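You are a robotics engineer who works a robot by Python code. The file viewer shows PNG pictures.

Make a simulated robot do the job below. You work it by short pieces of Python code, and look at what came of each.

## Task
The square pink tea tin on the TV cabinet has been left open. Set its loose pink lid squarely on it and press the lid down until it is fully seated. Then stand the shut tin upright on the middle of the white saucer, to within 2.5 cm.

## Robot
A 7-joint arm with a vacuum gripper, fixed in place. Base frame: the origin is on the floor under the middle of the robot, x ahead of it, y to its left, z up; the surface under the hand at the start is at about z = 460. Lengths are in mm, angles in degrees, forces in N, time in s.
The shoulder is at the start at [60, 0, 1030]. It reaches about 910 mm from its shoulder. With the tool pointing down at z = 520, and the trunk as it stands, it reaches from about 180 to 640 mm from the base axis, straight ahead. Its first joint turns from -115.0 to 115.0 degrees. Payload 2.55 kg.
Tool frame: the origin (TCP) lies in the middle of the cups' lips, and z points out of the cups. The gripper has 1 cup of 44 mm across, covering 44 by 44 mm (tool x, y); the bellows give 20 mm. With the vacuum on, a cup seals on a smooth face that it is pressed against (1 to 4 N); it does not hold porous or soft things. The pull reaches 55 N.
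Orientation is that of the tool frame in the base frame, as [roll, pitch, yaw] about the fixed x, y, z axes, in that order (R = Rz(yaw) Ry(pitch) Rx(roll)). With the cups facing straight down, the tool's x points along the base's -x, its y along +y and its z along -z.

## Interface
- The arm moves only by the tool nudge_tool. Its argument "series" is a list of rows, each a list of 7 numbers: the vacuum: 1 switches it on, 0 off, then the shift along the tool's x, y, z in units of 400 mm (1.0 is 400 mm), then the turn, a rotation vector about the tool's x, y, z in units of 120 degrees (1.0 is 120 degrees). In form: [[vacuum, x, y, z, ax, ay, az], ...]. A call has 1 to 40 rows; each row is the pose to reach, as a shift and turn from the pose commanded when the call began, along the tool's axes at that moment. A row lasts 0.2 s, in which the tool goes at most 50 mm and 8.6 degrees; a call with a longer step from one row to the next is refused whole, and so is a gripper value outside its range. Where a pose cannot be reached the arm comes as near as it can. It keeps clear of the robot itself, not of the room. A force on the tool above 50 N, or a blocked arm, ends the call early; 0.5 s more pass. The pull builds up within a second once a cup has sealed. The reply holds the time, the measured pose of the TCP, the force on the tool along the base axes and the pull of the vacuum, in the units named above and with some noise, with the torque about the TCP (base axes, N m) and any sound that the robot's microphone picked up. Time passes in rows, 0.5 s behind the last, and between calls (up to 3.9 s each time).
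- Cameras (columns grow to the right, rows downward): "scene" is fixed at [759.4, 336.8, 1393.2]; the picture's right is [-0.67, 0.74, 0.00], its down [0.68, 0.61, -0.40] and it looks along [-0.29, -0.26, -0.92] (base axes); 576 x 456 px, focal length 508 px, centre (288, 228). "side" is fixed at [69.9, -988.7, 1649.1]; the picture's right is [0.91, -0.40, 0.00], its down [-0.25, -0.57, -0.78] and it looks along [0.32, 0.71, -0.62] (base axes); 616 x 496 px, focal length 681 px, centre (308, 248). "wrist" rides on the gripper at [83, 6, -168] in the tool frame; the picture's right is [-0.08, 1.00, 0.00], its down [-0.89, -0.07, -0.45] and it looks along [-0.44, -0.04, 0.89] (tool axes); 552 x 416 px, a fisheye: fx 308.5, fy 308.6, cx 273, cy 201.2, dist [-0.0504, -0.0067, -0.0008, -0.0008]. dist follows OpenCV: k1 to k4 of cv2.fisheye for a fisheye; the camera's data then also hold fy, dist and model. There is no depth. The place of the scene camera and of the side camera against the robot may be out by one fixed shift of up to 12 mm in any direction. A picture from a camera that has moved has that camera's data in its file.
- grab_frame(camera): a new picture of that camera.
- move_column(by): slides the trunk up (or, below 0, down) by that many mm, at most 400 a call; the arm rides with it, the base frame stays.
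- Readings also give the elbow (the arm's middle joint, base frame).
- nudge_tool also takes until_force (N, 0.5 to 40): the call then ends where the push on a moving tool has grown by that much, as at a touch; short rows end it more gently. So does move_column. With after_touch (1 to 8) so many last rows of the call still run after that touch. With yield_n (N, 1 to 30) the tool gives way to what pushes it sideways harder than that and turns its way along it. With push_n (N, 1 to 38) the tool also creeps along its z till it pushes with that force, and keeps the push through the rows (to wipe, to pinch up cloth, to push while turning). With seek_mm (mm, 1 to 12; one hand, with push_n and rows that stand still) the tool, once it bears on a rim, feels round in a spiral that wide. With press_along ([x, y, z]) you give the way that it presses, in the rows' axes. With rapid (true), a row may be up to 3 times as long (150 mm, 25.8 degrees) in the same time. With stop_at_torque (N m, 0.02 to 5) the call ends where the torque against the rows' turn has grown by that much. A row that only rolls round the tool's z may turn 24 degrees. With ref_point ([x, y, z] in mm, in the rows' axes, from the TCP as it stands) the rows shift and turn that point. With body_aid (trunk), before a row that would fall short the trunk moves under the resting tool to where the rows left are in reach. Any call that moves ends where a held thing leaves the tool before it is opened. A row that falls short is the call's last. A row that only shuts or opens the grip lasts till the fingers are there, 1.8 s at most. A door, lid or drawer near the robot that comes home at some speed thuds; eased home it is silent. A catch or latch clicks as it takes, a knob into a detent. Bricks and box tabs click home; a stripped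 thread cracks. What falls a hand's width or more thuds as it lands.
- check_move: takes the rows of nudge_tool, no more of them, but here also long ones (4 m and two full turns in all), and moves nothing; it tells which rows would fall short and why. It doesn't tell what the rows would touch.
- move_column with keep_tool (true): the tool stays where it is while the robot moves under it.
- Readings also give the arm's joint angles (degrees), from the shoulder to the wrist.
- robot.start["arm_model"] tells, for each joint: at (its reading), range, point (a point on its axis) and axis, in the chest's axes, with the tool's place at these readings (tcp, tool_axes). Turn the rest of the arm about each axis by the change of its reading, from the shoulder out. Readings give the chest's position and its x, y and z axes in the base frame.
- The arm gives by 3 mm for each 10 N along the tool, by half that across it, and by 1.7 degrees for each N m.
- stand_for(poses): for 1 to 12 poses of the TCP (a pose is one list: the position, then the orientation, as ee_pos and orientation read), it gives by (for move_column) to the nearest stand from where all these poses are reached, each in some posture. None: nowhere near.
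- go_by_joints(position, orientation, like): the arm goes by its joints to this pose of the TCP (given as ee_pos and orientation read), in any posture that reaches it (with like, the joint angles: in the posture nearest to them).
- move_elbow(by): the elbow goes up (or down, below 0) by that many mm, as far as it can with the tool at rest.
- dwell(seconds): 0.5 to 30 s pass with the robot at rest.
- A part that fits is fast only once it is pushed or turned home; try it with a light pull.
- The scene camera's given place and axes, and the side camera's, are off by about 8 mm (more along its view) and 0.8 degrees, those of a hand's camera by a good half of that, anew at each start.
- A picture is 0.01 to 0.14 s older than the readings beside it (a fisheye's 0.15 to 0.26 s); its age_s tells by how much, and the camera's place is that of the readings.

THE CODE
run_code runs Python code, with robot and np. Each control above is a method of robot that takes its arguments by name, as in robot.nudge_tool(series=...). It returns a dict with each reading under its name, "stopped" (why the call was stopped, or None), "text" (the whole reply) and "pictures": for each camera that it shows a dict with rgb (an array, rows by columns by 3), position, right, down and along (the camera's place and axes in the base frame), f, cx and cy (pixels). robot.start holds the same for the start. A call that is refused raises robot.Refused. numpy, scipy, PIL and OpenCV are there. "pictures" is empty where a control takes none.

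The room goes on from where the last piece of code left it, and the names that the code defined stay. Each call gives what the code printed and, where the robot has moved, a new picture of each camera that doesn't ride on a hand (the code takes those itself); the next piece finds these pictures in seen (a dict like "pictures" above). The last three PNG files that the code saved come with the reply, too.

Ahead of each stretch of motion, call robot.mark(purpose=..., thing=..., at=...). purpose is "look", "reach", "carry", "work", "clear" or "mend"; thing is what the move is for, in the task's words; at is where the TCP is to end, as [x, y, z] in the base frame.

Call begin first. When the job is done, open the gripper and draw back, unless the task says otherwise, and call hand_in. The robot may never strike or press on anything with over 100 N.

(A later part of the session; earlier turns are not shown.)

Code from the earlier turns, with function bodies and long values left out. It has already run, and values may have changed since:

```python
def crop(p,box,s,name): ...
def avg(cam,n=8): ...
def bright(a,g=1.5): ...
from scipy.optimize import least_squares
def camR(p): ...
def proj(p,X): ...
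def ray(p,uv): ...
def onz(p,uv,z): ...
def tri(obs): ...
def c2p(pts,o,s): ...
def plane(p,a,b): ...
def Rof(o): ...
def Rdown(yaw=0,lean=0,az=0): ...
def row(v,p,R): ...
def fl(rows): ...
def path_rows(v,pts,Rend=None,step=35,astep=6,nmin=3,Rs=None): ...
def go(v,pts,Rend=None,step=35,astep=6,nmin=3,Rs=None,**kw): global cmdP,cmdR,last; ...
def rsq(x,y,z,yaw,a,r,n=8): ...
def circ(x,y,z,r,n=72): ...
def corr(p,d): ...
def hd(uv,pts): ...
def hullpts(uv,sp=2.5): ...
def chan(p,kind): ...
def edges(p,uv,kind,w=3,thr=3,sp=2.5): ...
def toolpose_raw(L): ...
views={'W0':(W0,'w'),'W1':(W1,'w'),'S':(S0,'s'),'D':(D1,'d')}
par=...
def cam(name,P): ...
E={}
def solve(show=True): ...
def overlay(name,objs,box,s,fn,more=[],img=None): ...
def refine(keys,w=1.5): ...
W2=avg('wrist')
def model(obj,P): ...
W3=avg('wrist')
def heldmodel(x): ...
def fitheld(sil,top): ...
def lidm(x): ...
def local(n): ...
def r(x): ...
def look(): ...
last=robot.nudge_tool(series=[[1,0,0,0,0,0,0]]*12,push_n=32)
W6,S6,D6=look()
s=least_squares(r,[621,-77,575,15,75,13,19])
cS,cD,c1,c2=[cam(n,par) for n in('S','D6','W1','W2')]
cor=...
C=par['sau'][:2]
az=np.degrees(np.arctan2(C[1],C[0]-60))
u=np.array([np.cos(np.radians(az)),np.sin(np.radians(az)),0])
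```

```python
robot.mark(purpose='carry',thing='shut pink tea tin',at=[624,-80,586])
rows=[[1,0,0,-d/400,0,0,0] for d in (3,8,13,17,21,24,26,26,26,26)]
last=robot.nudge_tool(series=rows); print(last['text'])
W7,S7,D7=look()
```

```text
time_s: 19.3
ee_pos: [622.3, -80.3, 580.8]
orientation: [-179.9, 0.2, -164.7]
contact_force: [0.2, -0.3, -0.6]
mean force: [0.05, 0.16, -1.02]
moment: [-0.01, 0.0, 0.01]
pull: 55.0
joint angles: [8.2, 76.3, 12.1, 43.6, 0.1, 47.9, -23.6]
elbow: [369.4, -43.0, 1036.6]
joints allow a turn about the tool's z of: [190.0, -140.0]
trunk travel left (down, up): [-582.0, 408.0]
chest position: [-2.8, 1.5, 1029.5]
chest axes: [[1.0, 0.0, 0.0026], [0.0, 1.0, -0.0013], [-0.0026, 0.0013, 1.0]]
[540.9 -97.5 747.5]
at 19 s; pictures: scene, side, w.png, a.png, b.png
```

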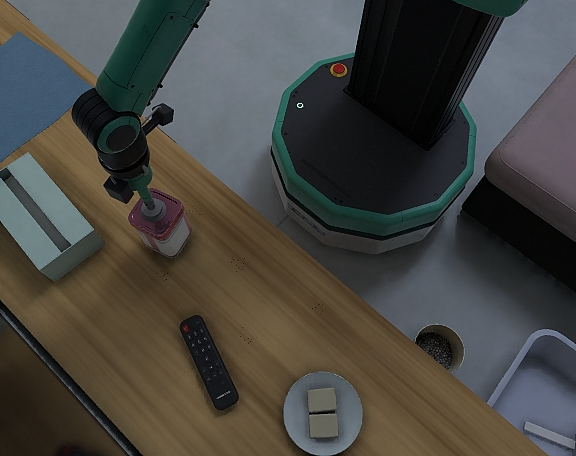

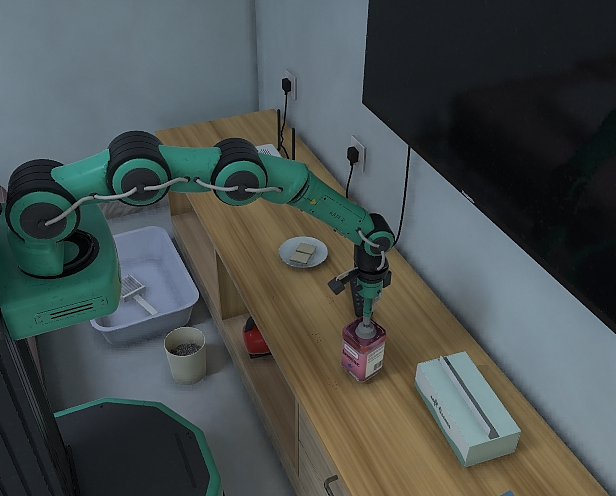

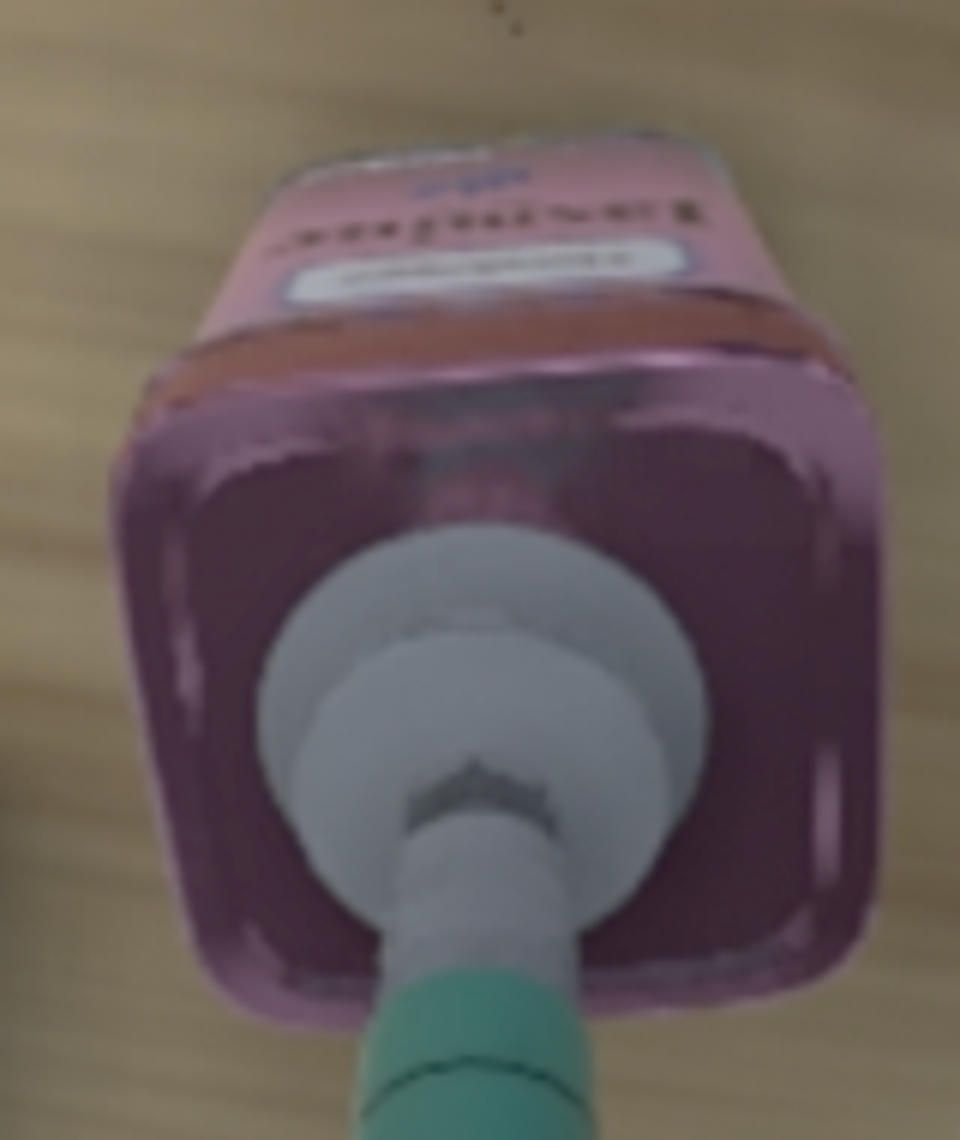

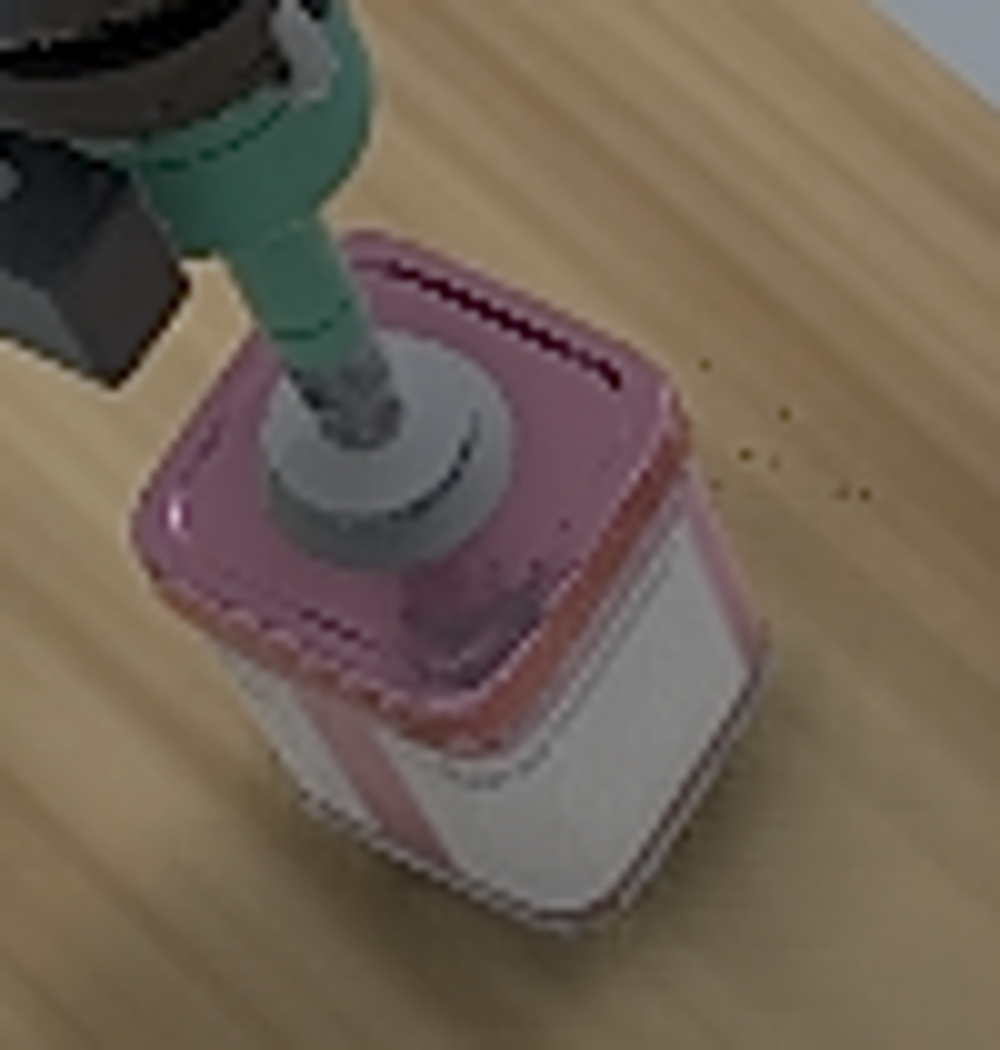

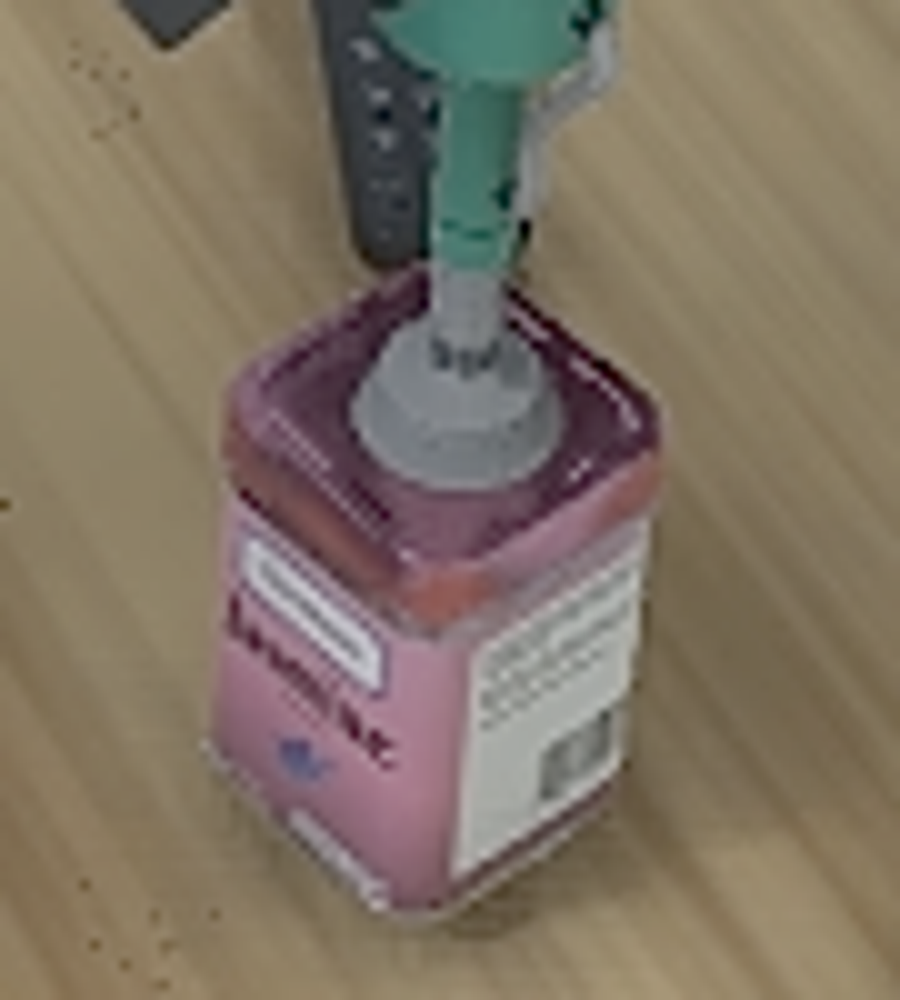

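```python
cmdP=np.array([622.8,-80.1,580.8]); cmdR=Rdown(15.3)
vv=np.array([-u[1],u[0],0])
def tcp_for(lean,zp=462):
    t=np.radians(lean); R=Rdown(az+.5,lean,az)
    return np.r_[C,zp]+u*(-37+37*np.cos(t)-117*np.sin(t))+[0,0,37*np.sin(t)+117*np.cos(t)]+R.apply([-.4,-3.5,7]),R
pF,RF=tcp_for(13); print(pF)
pts=[[622,-72,630],[618,60,660],[630,220,663],pF+[0,0,83]]
Rs=[Rdown(16),Rdown(21,2.5,15),Rdown(26.5,8,25),RF]
rows,_,_=path_rows(1,pts,Rs=Rs,step=35)
chk=robot.check_move(series=rows)['text']; print(len(rows),chk)
if chk.startswith('every'):
    robot.mark(purpose='carry',thing='shut pink tea tin',at=[float(a) for a in pF])
    go(1,pts,Rs=Rs,step=35)
    if not last['stopped'] and np.linalg.norm(np.array(last['ee_pos'])-cmdP)<6:
        last=robot.move_column(by=-62); print(last['text']); cmdP=cmdP-[0,0,62]
def look2():
    W=avg('wrist'); S=avg('scene'); D=avg('side'); print(W['position'])
    crop(bright(W['rgb']),(150,60,400,290),4,'w.png')
    crop(bright(S['rgb']),(260,350,390,456),8,'a.png')
    crop(bright(D['rgb']),(255,165,355,280),9,'b.png')
    return W,S,D
W8,S8,D8=look2()
```

```text
[647.16 340.94 577.6 ]
24 every row is in reach
time_s: 25.2
ee_pos: [645.5, 339.4, 660.4]
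orientation: [-180.0, 13.3, -149.1]
contact_force: [0.3, -0.3, -1.2]
moment: [-0.01, 0.01, -0.02]
pull: 54.3
joint angles: [-29.9, 84.0, 1.8, 28.8, 0.3, 52.2, -1.1]
elbow: [332.1, 155.9, 1020.2]
joints allow a turn about the tool's z of: [170.0, -170.0]
trunk travel left (down, up): [-582.0, 408.0]
chest position: [-5.5, 0.4, 1029.9]
chest axes: [[1.0, 0.0, 0.0037], [0.0, 1.0, 0.0005], [-0.0037, -0.0005, 1.0]]
time_s: 26.5
ee_pos: [644.5, 338.7, 597.9]
orientation: [-180.0, 13.2, -149.2]
contact_force: [-0.4, 0.0, -1.2]
moment: [0.0, -0.02, -0.01]
pull: 54.8
joint angles: [-29.9, 84.7, 3.1, 26.4, 0.3, 52.6, -1.1]
elbow: [329.6, 156.6, 957.5]
trunk travel left (down, up): [-520.0, 470.0]
chest position: [-2.8, -1.2, 973.1]
chest axes: [[1.0, 0.0, 0.0036], [0.0, 1.0, 0.0004], [-0.0036, -0.0004, 1.0]]
[540.8 284.5 743.8]
at 27 s; pictures: scene, side, w.png, a.png, b.png
```

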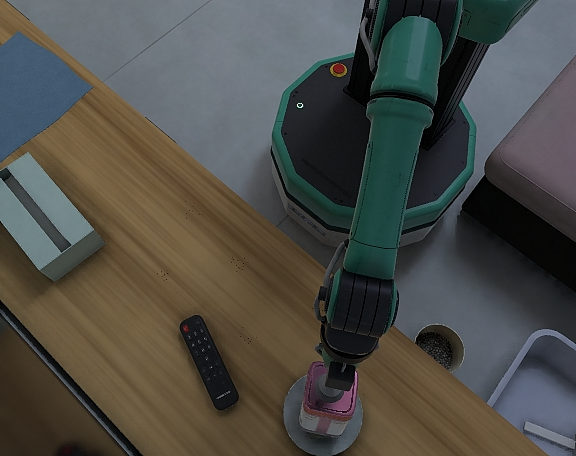

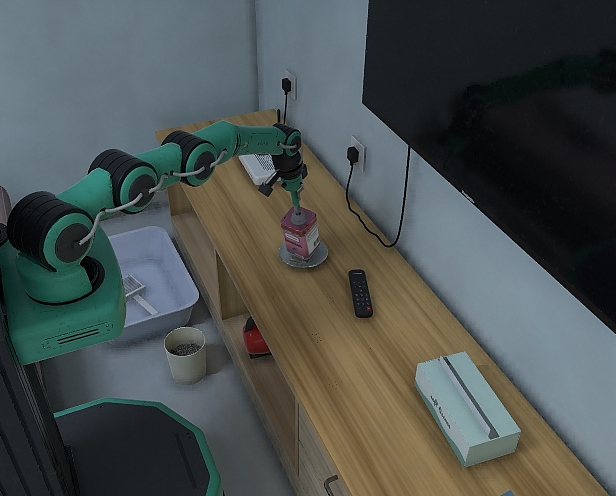

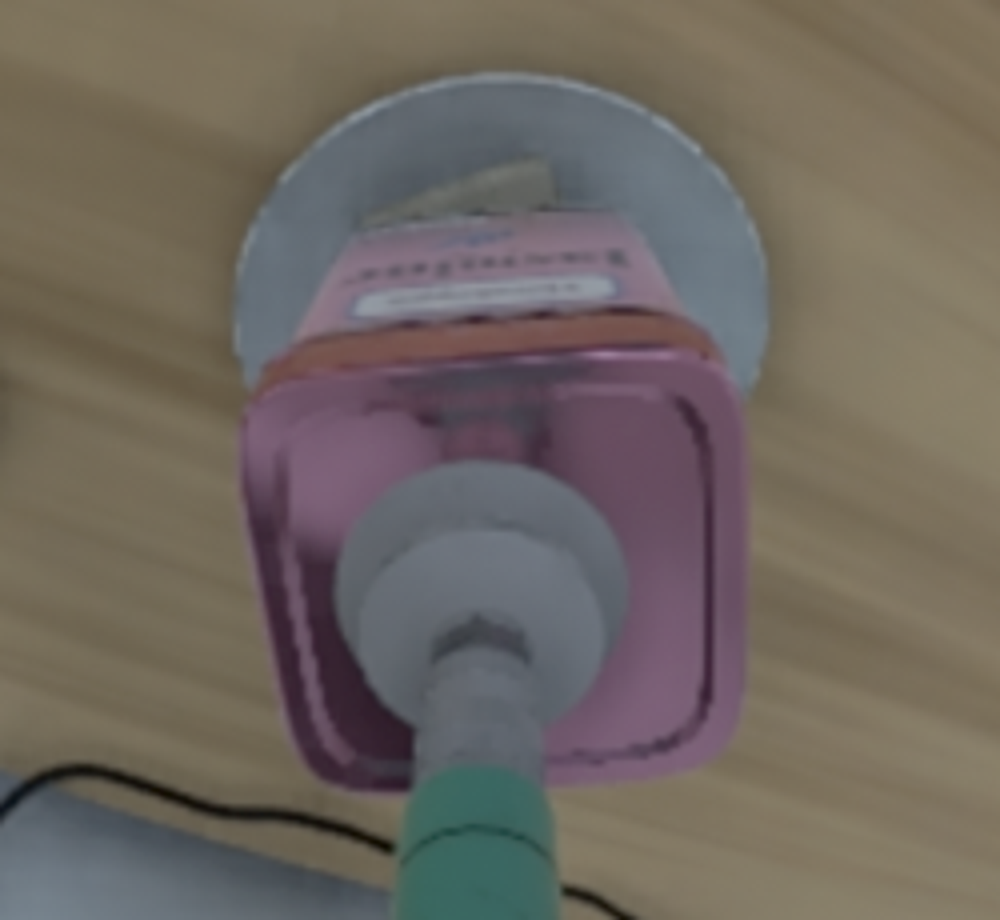

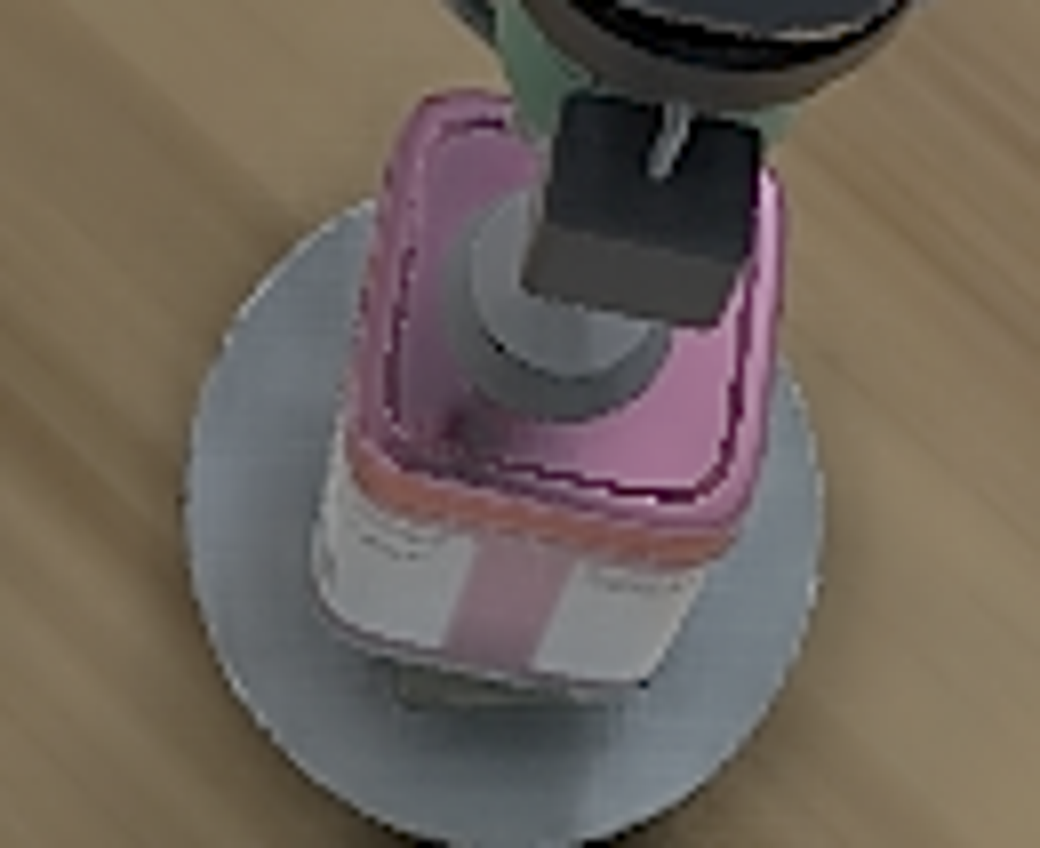

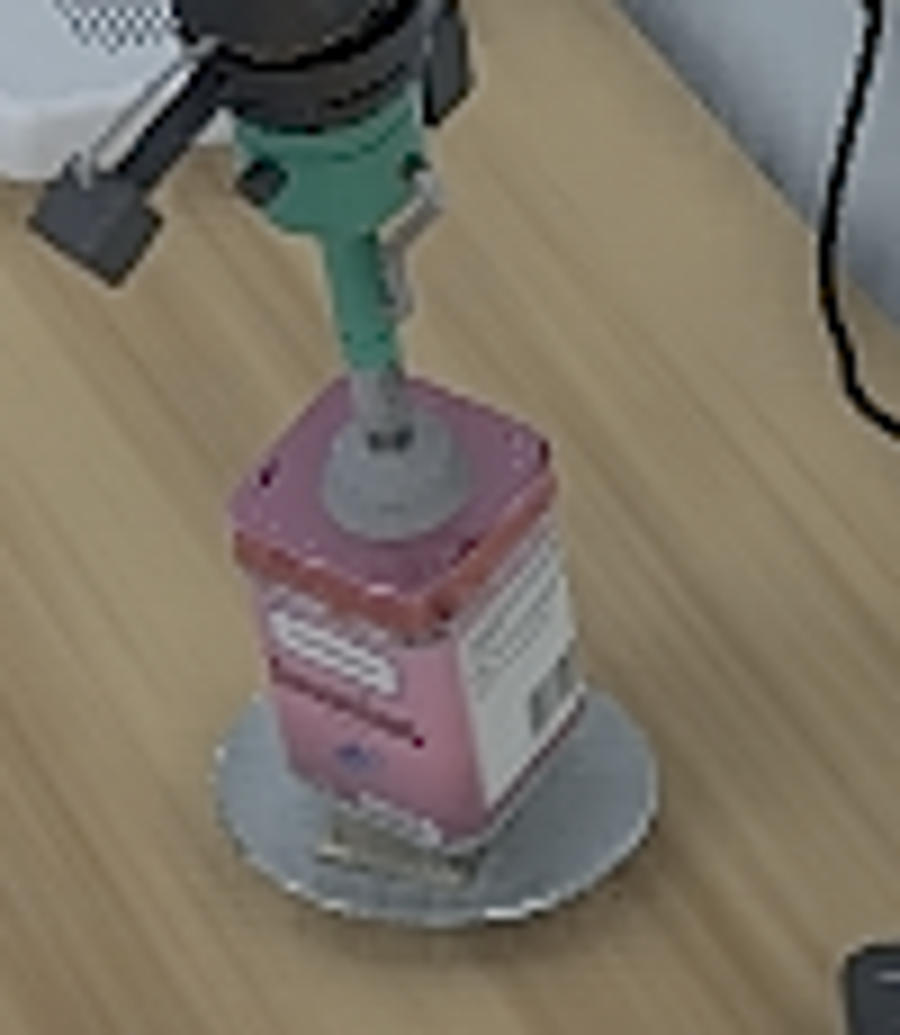

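```python
views['W8']=(W8,'w'); par['vW8']=np.zeros(6)
E['W8','sau']=c2p([(236,330),(245,240),(300,155),(400,90),(510,72),(620,94),(710,157),(762,250),(765,330)],(150,60),4)
solve(False); print(par['sau'],par['vW8'],par['zt'])
pm=np.array(last['ee_pos']); Rm=Rof(last['orientation'])
def held(pm,Rm): return [pm+Rm.apply(rsq(.4,3.5,z,.5,a,13)) for z,a in((-7,75),(110,74))]
hb=held(pm,Rm)
overlay('S',['sau'],(260,350,390,456),8,'a.png',hb,S8)
overlay('D6',['sau'],(255,165,355,280),9,'b.png',hb,D8)
overlay('W8',['sau'],(150,60,400,290),4,'w.png',hb)
piv=pm+Rm.apply([37.4,3.5,110]); print('pivot',piv,'-> centre',piv+37*u)
cmdP=pm.copy(); cmdR=RF
pT=np.array([647.2,341,575.])
def roll_pose(pT,f,l1=18):
    lip=pT+RF.apply([22,0,-7]); R=Rdown(az+.5,13+(l1-13)*f,az)
    return lip+u*26.7*f-R.apply([22,0,-7]),R
for l1 in (17,18,19):
    print(l1,robot.check_move(series=fl([row(1,pT-[0,0,4],RF)]+[row(1,*roll_pose(pT,f,l1)) for f in (.25,.5,.75,1)]))['text'])
```

```text
[668.18 357.23 465.5   69.55] [-0.05 -0.02 -0.69 -0.01 -0.   -0.  ] [454.9]
pivot [633.01 335.92 482.27] -> centre [664.91 354.67 482.27]
17 would fall short: row 3, 4, 5 (row 3: joint 6 at its end (1 is at the shoulder); short by 9.0 mm and 1.0 degrees; the last pose is in reach with the trunk moved by -50.0 mm; with body_aid the robot looks for a place from which the rows are in reach)
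18 would fall short: row 4, 5 (row 4: joint 6 at its end (1 is at the shoulder); short by 9.0 mm and 1.0 degrees; the last pose is in reach with the trunk moved by -50.0 mm; with body_aid the robot looks for a place from which the rows are in reach)
19 every row is in reach
at 27 s; pictures: scene, side, a.png, b.png, w.png
```

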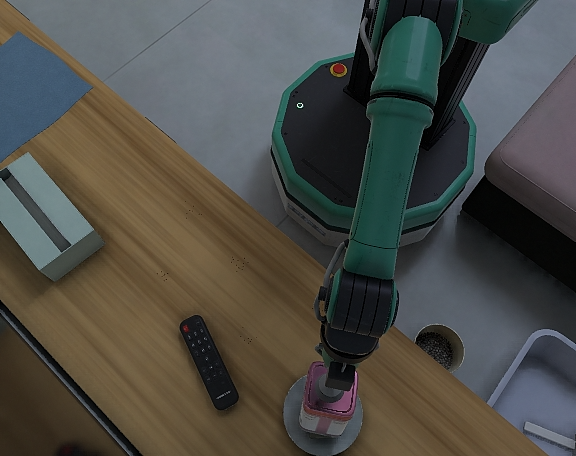

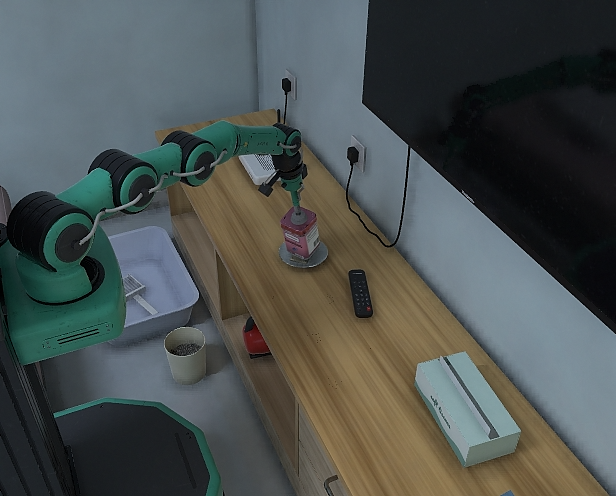

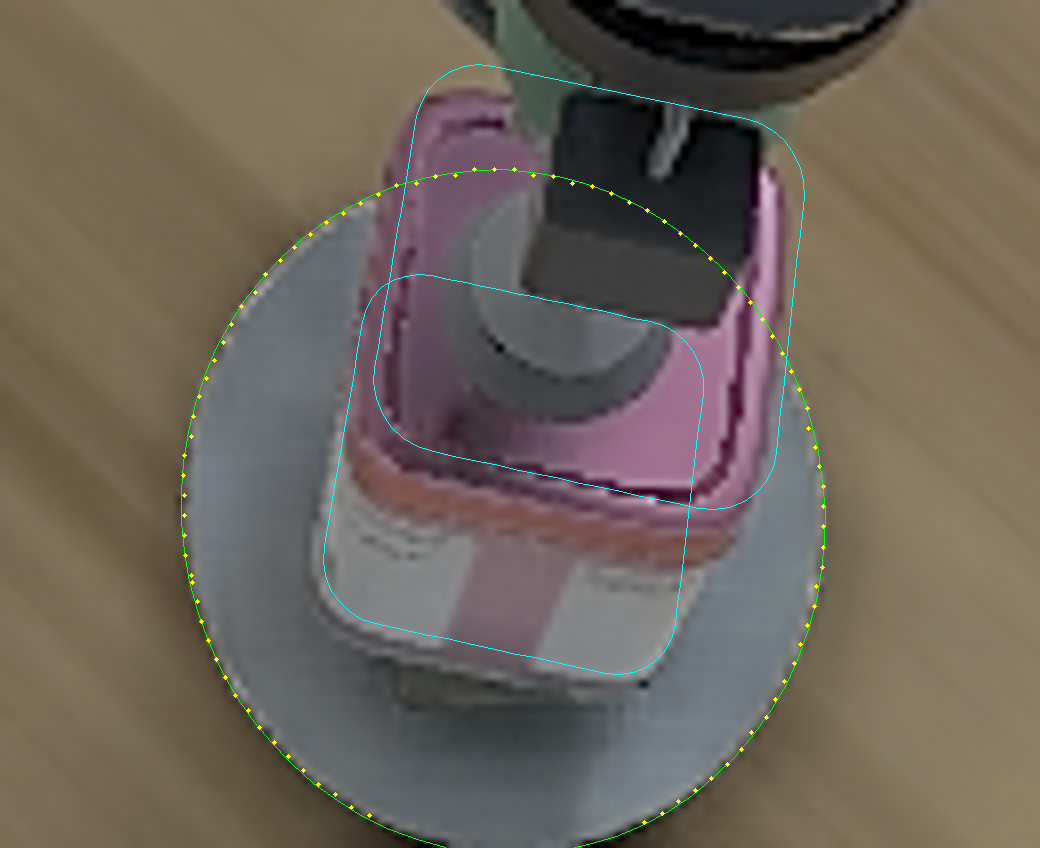

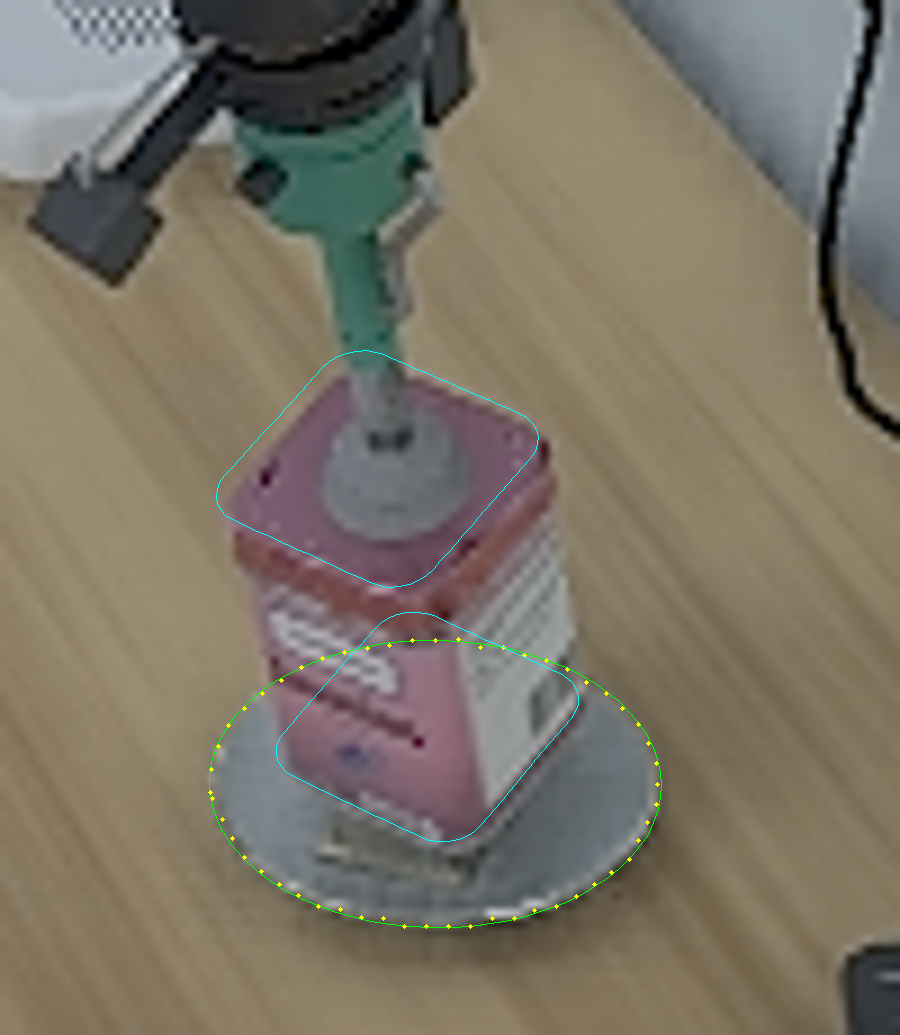

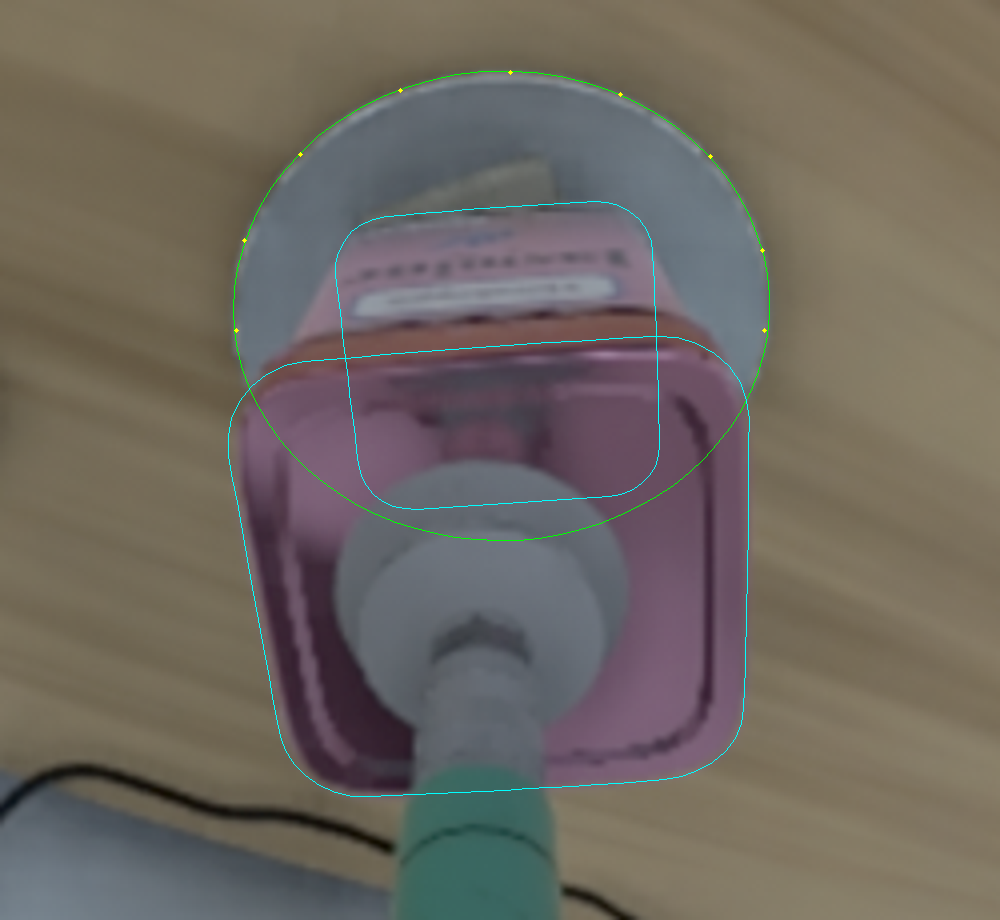

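```python
robot.mark(purpose='carry',thing='shut pink tea tin',at=[644.5,340,577])
zs=[595.5,592,589,586.5,584.5]+list(np.arange(583,568,-1.))
rows=[row(1,[644.5,338.7+1.3*min(1,(i+1)/3),z],RF) for i,z in enumerate(zs)]
last=robot.nudge_tool(series=fl(rows),until_force=2.5); print(last['text'])
cmdP=np.array([644.5,340,last['ee_pos'][2]])
W9,S9,D9=look2()
```

```text
time_s: 28.5
ee_pos: [646.6, 340.0, 586.5]
orientation: [-180.0, 13.3, -149.2]
contact_force: [-0.3, 0.8, 0.5]
moment: [-0.04, 0.06, 0.0]
pull: 55.3
joint angles: [-29.9, 87.5, 1.4, 25.3, 0.4, 52.6, -1.1]
elbow: [334.0, 157.3, 947.0]
joints allow a turn about the tool's z of: [170.0, -170.0]
trunk travel left (down, up): [-525.0, 465.0]
chest position: [-3.7, 0.5, 972.2]
chest axes: [[1.0, 0.0, 0.0038], [0.0, 1.0, 0.0005], [-0.0038, -0.0005, 1.0]]
stopped in row 7: the force on the tool changed by as much as was asked; the commanded pose now lies on the row's line, as far along as the tool got
[541.6 285.2 732. ]
at 28 s; pictures: scene, side, w.png, a.png, b.png
```

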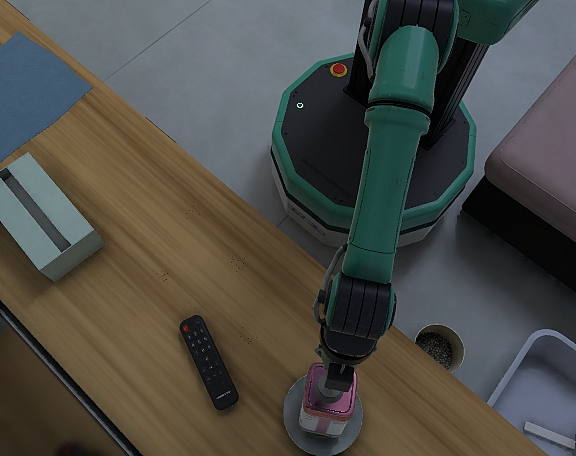

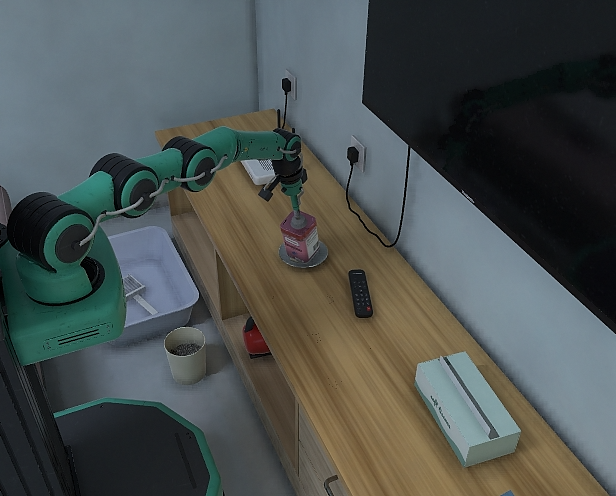

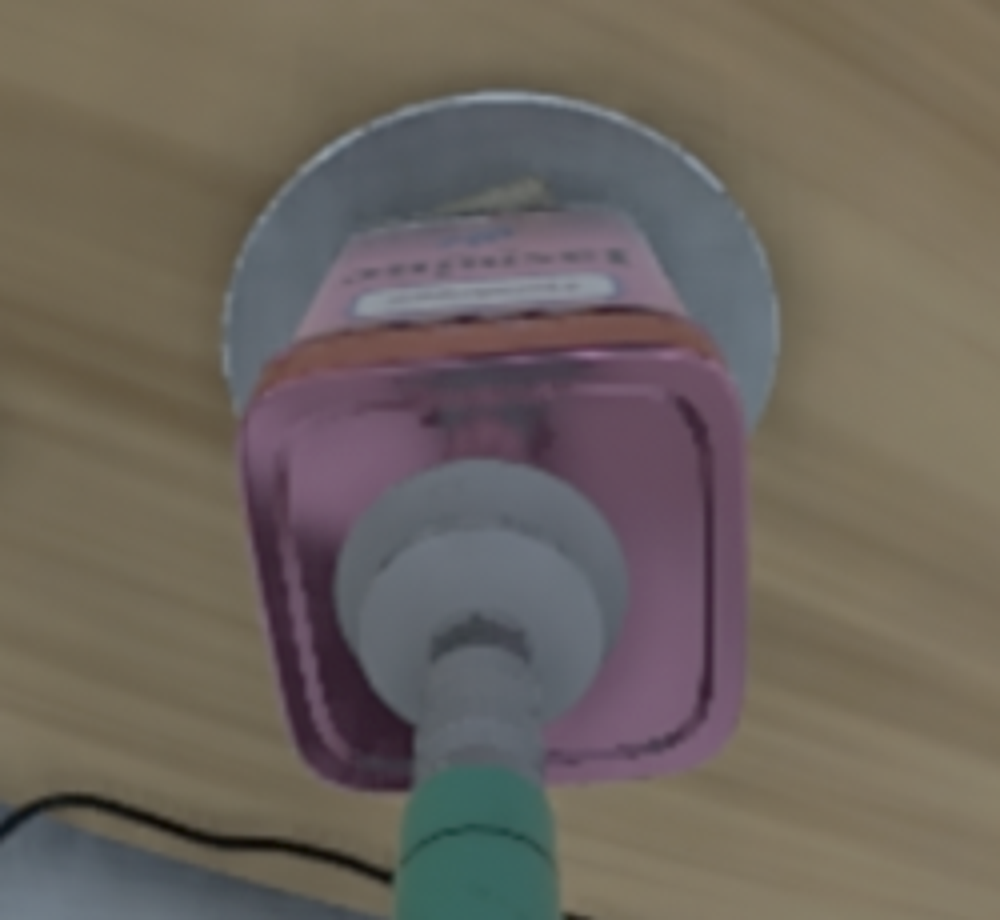

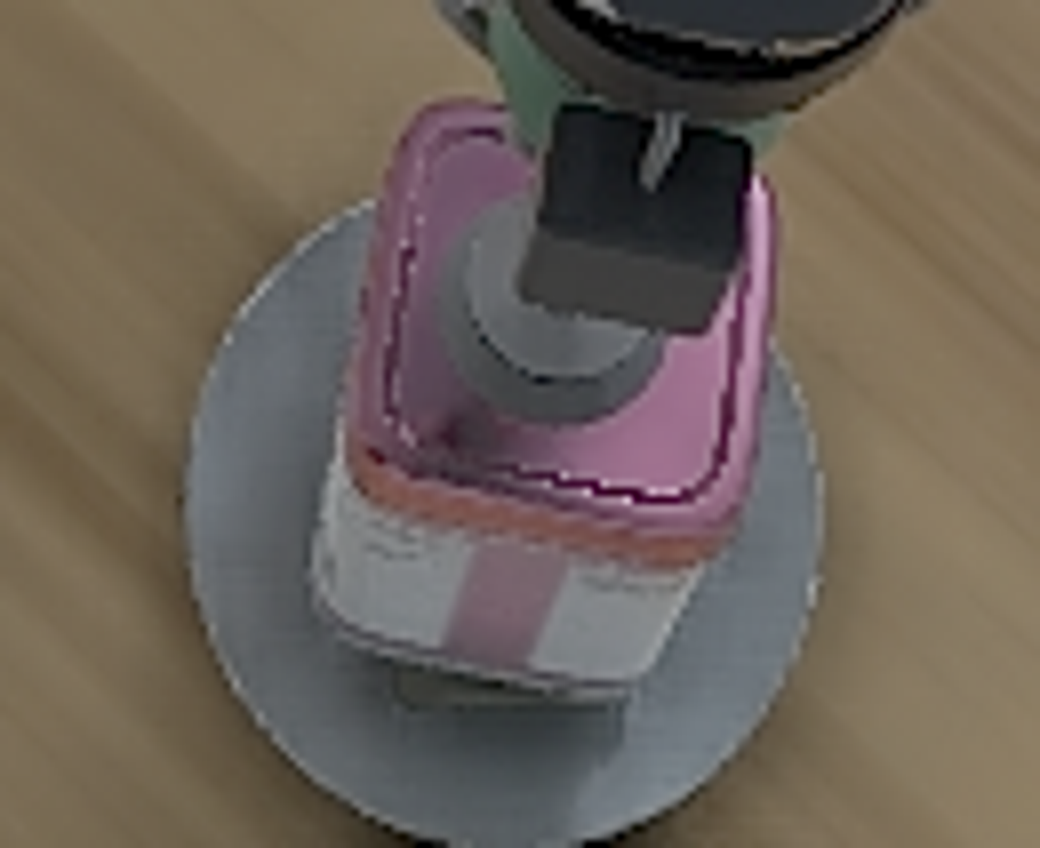

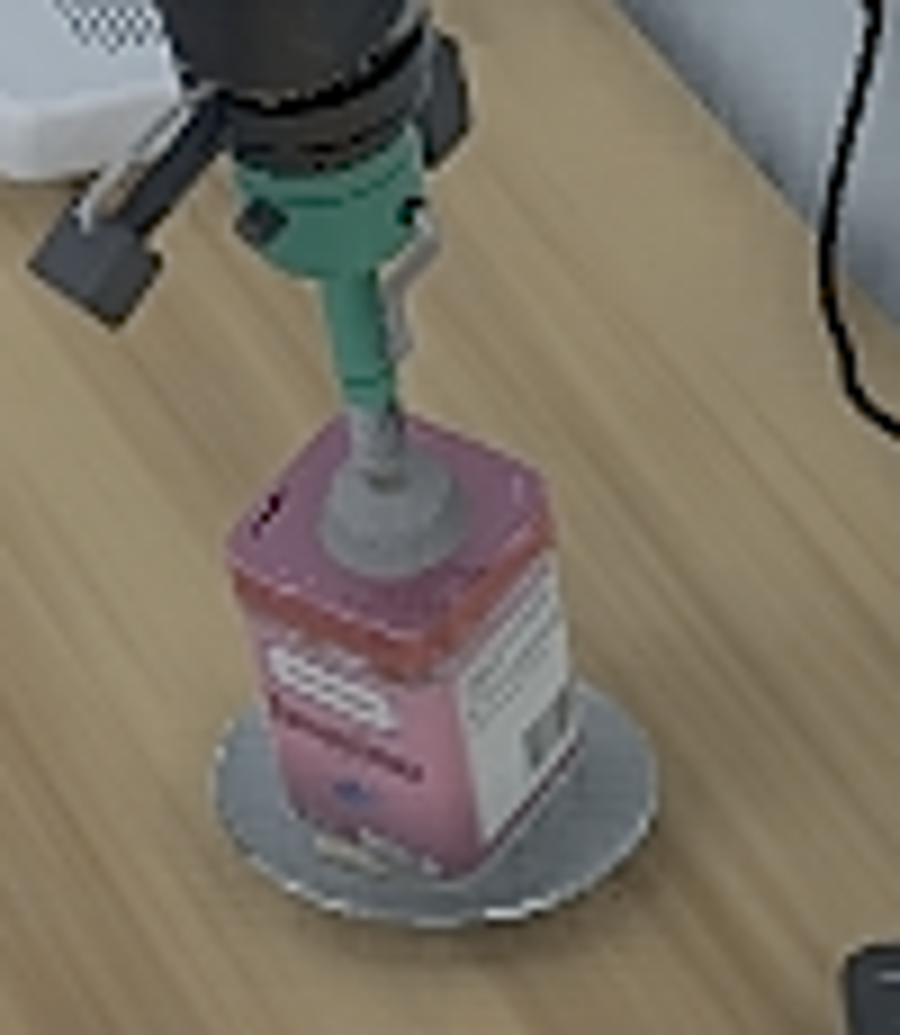

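```python
robot.mark(purpose='carry',thing='shut pink tea tin',at=[668,354,586])
p=cmdP-[0,0,2]
rows=[row(1,cmdP-[0,0,1],RF),row(1,p,RF)]+[row(0,p,RF)]*4
last=robot.nudge_tool(series=fl(rows)); print(last['text']); cmdP=p
W10,S10,D10=look2()
```

```text
time_s: 29.9
ee_pos: [649.4, 344.1, 581.9]
orientation: [-179.8, 13.0, -149.2]
contact_force: [-0.6, 0.0, 3.0]
mean force: [0.05, 0.17, 2.34]
moment: [0.0, 0.03, 0.01]
pull: 0.0
joint angles: [-30.1, 88.5, -0.7, 25.7, 0.1, 53.3, -0.8]
elbow: [332.8, 157.8, 941.6]
joints allow a turn about the tool's z of: [170.0, -170.0]
trunk travel left (down, up): [-525.0, 465.0]
chest position: [-0.4, 1.9, 969.2]
chest axes: [[1.0, 0.0, -0.0013], [0.0, 1.0, -0.0023], [0.0013, 0.0023, 1.0]]
[545.9 288.1 729.4]
at 30 s; pictures: scene, side, w.png, a.png, b.png
```

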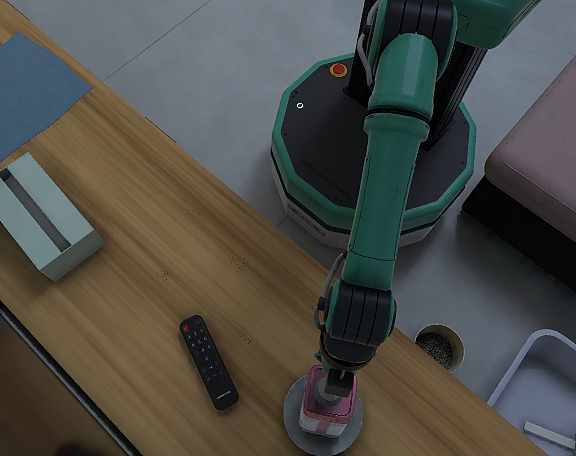

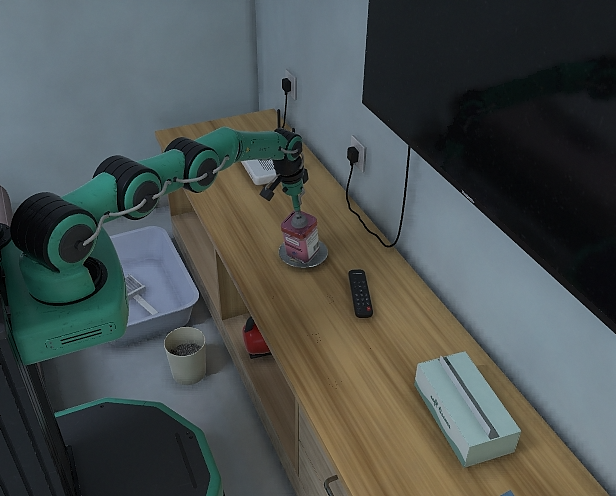

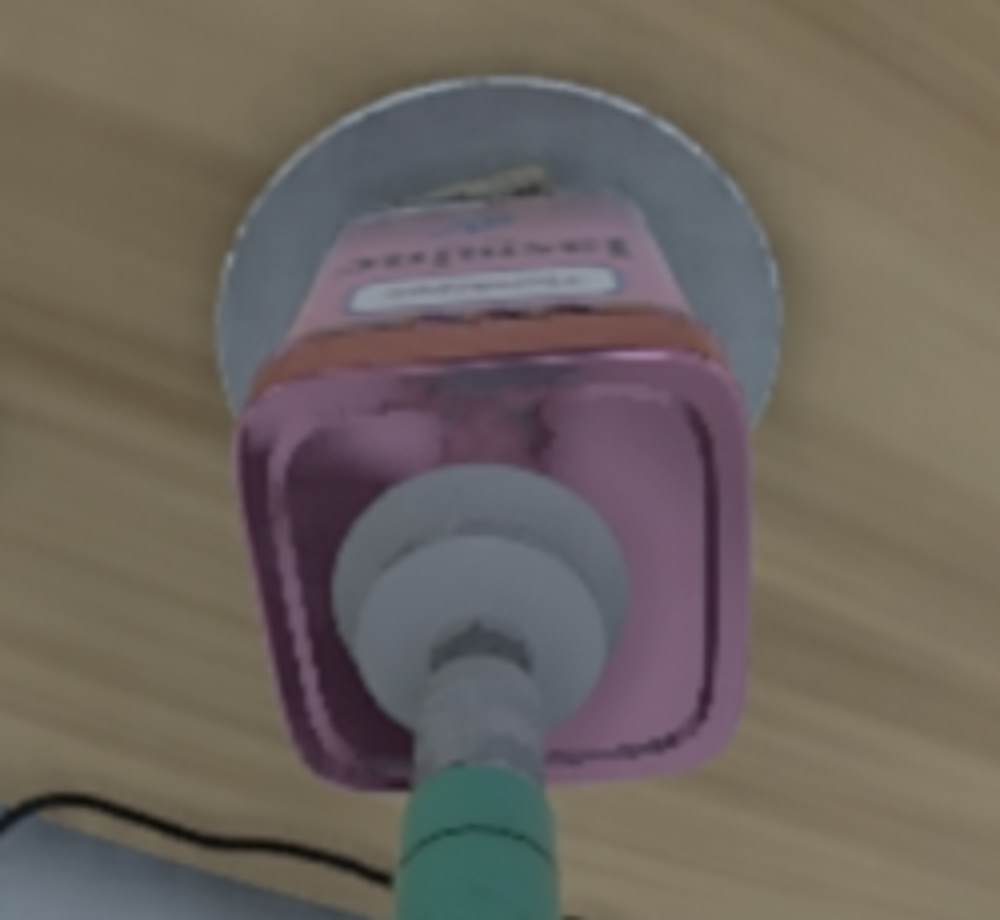

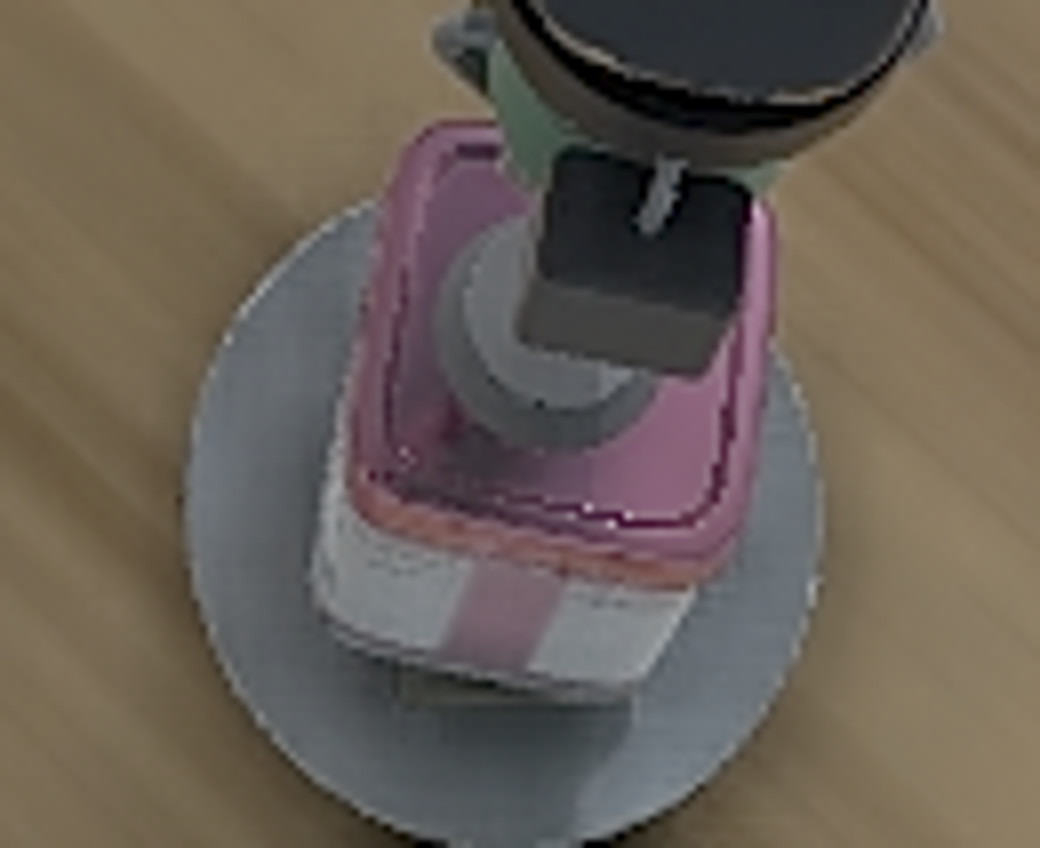

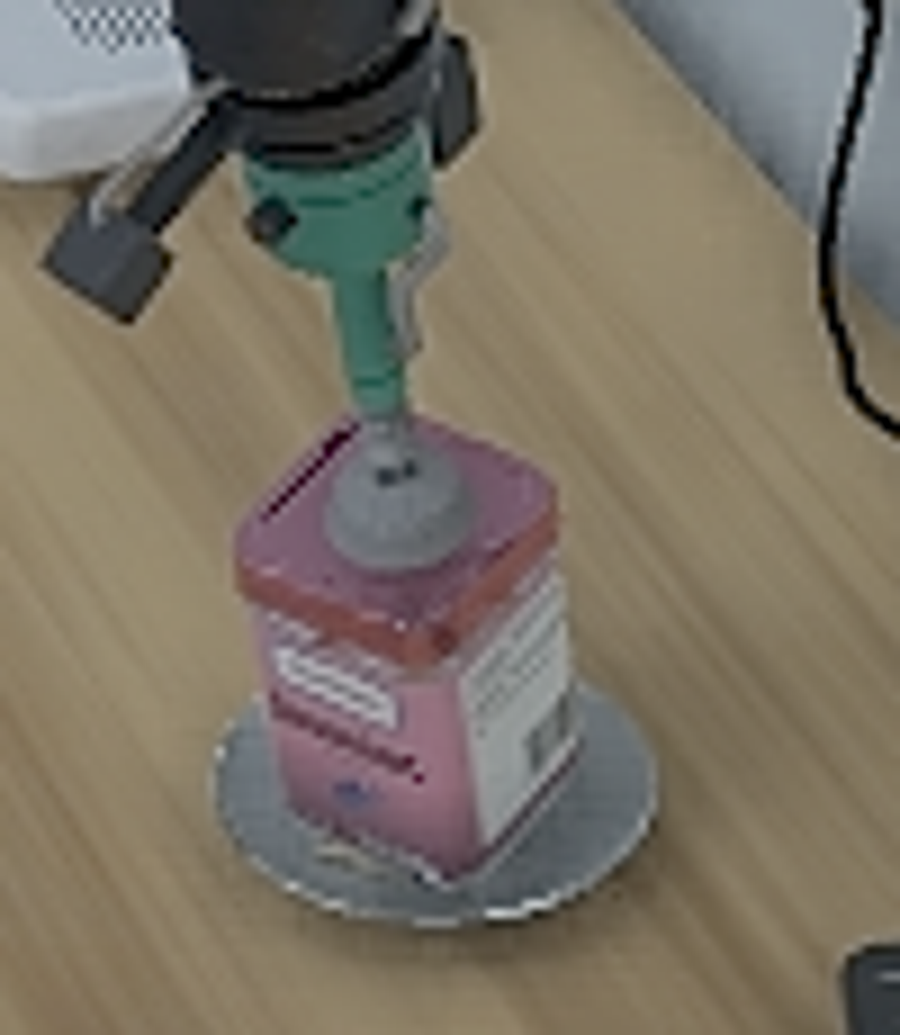

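```python
def roll_pose(pT,f,l1=18.5,d=20):
    lip=pT+RF.apply([22,0,-6]); R=Rdown(az+.5,13+(l1-13)*f,az)
    return lip+u*d*f-R.apply([22,0,-6]),R
fs=(1-np.cos(np.pi*np.arange(1,9)/8))/2
rows=fl([row(0,*roll_pose(cmdP,f)) for f in fs])
chk=robot.check_move(series=rows)['text']; print(chk)
if chk.startswith('every'):
    last=robot.nudge_tool(series=rows); print(last['text']); cmdP,cmdR=roll_pose(cmdP,1)
    W11,S11,D11=look2()
```

```text
every row is in reach
time_s: 31.8
ee_pos: [667.0, 353.2, 584.3]
orientation: [180.0, 18.3, -149.2]
contact_force: [-0.1, -0.7, 2.2]
moment: [-0.05, 0.03, -0.02]
pull: 0.0
joint angles: [-30.1, 85.1, 2.8, 28.3, 0.4, 45.3, -1.0]
elbow: [330.3, 155.9, 956.3]
joints allow a turn about the tool's z of: [170.0, -170.0]
trunk travel left (down, up): [-525.0, 465.0]
chest position: [-0.4, 1.9, 969.2]
chest axes: [[1.0, 0.0, -0.0014], [0.0, 1.0, -0.0023], [0.0014, 0.0023, 1.0]]
[550.8 291.  718.6]
at 32 s; pictures: scene, side, w.png, a.png, b.png
```

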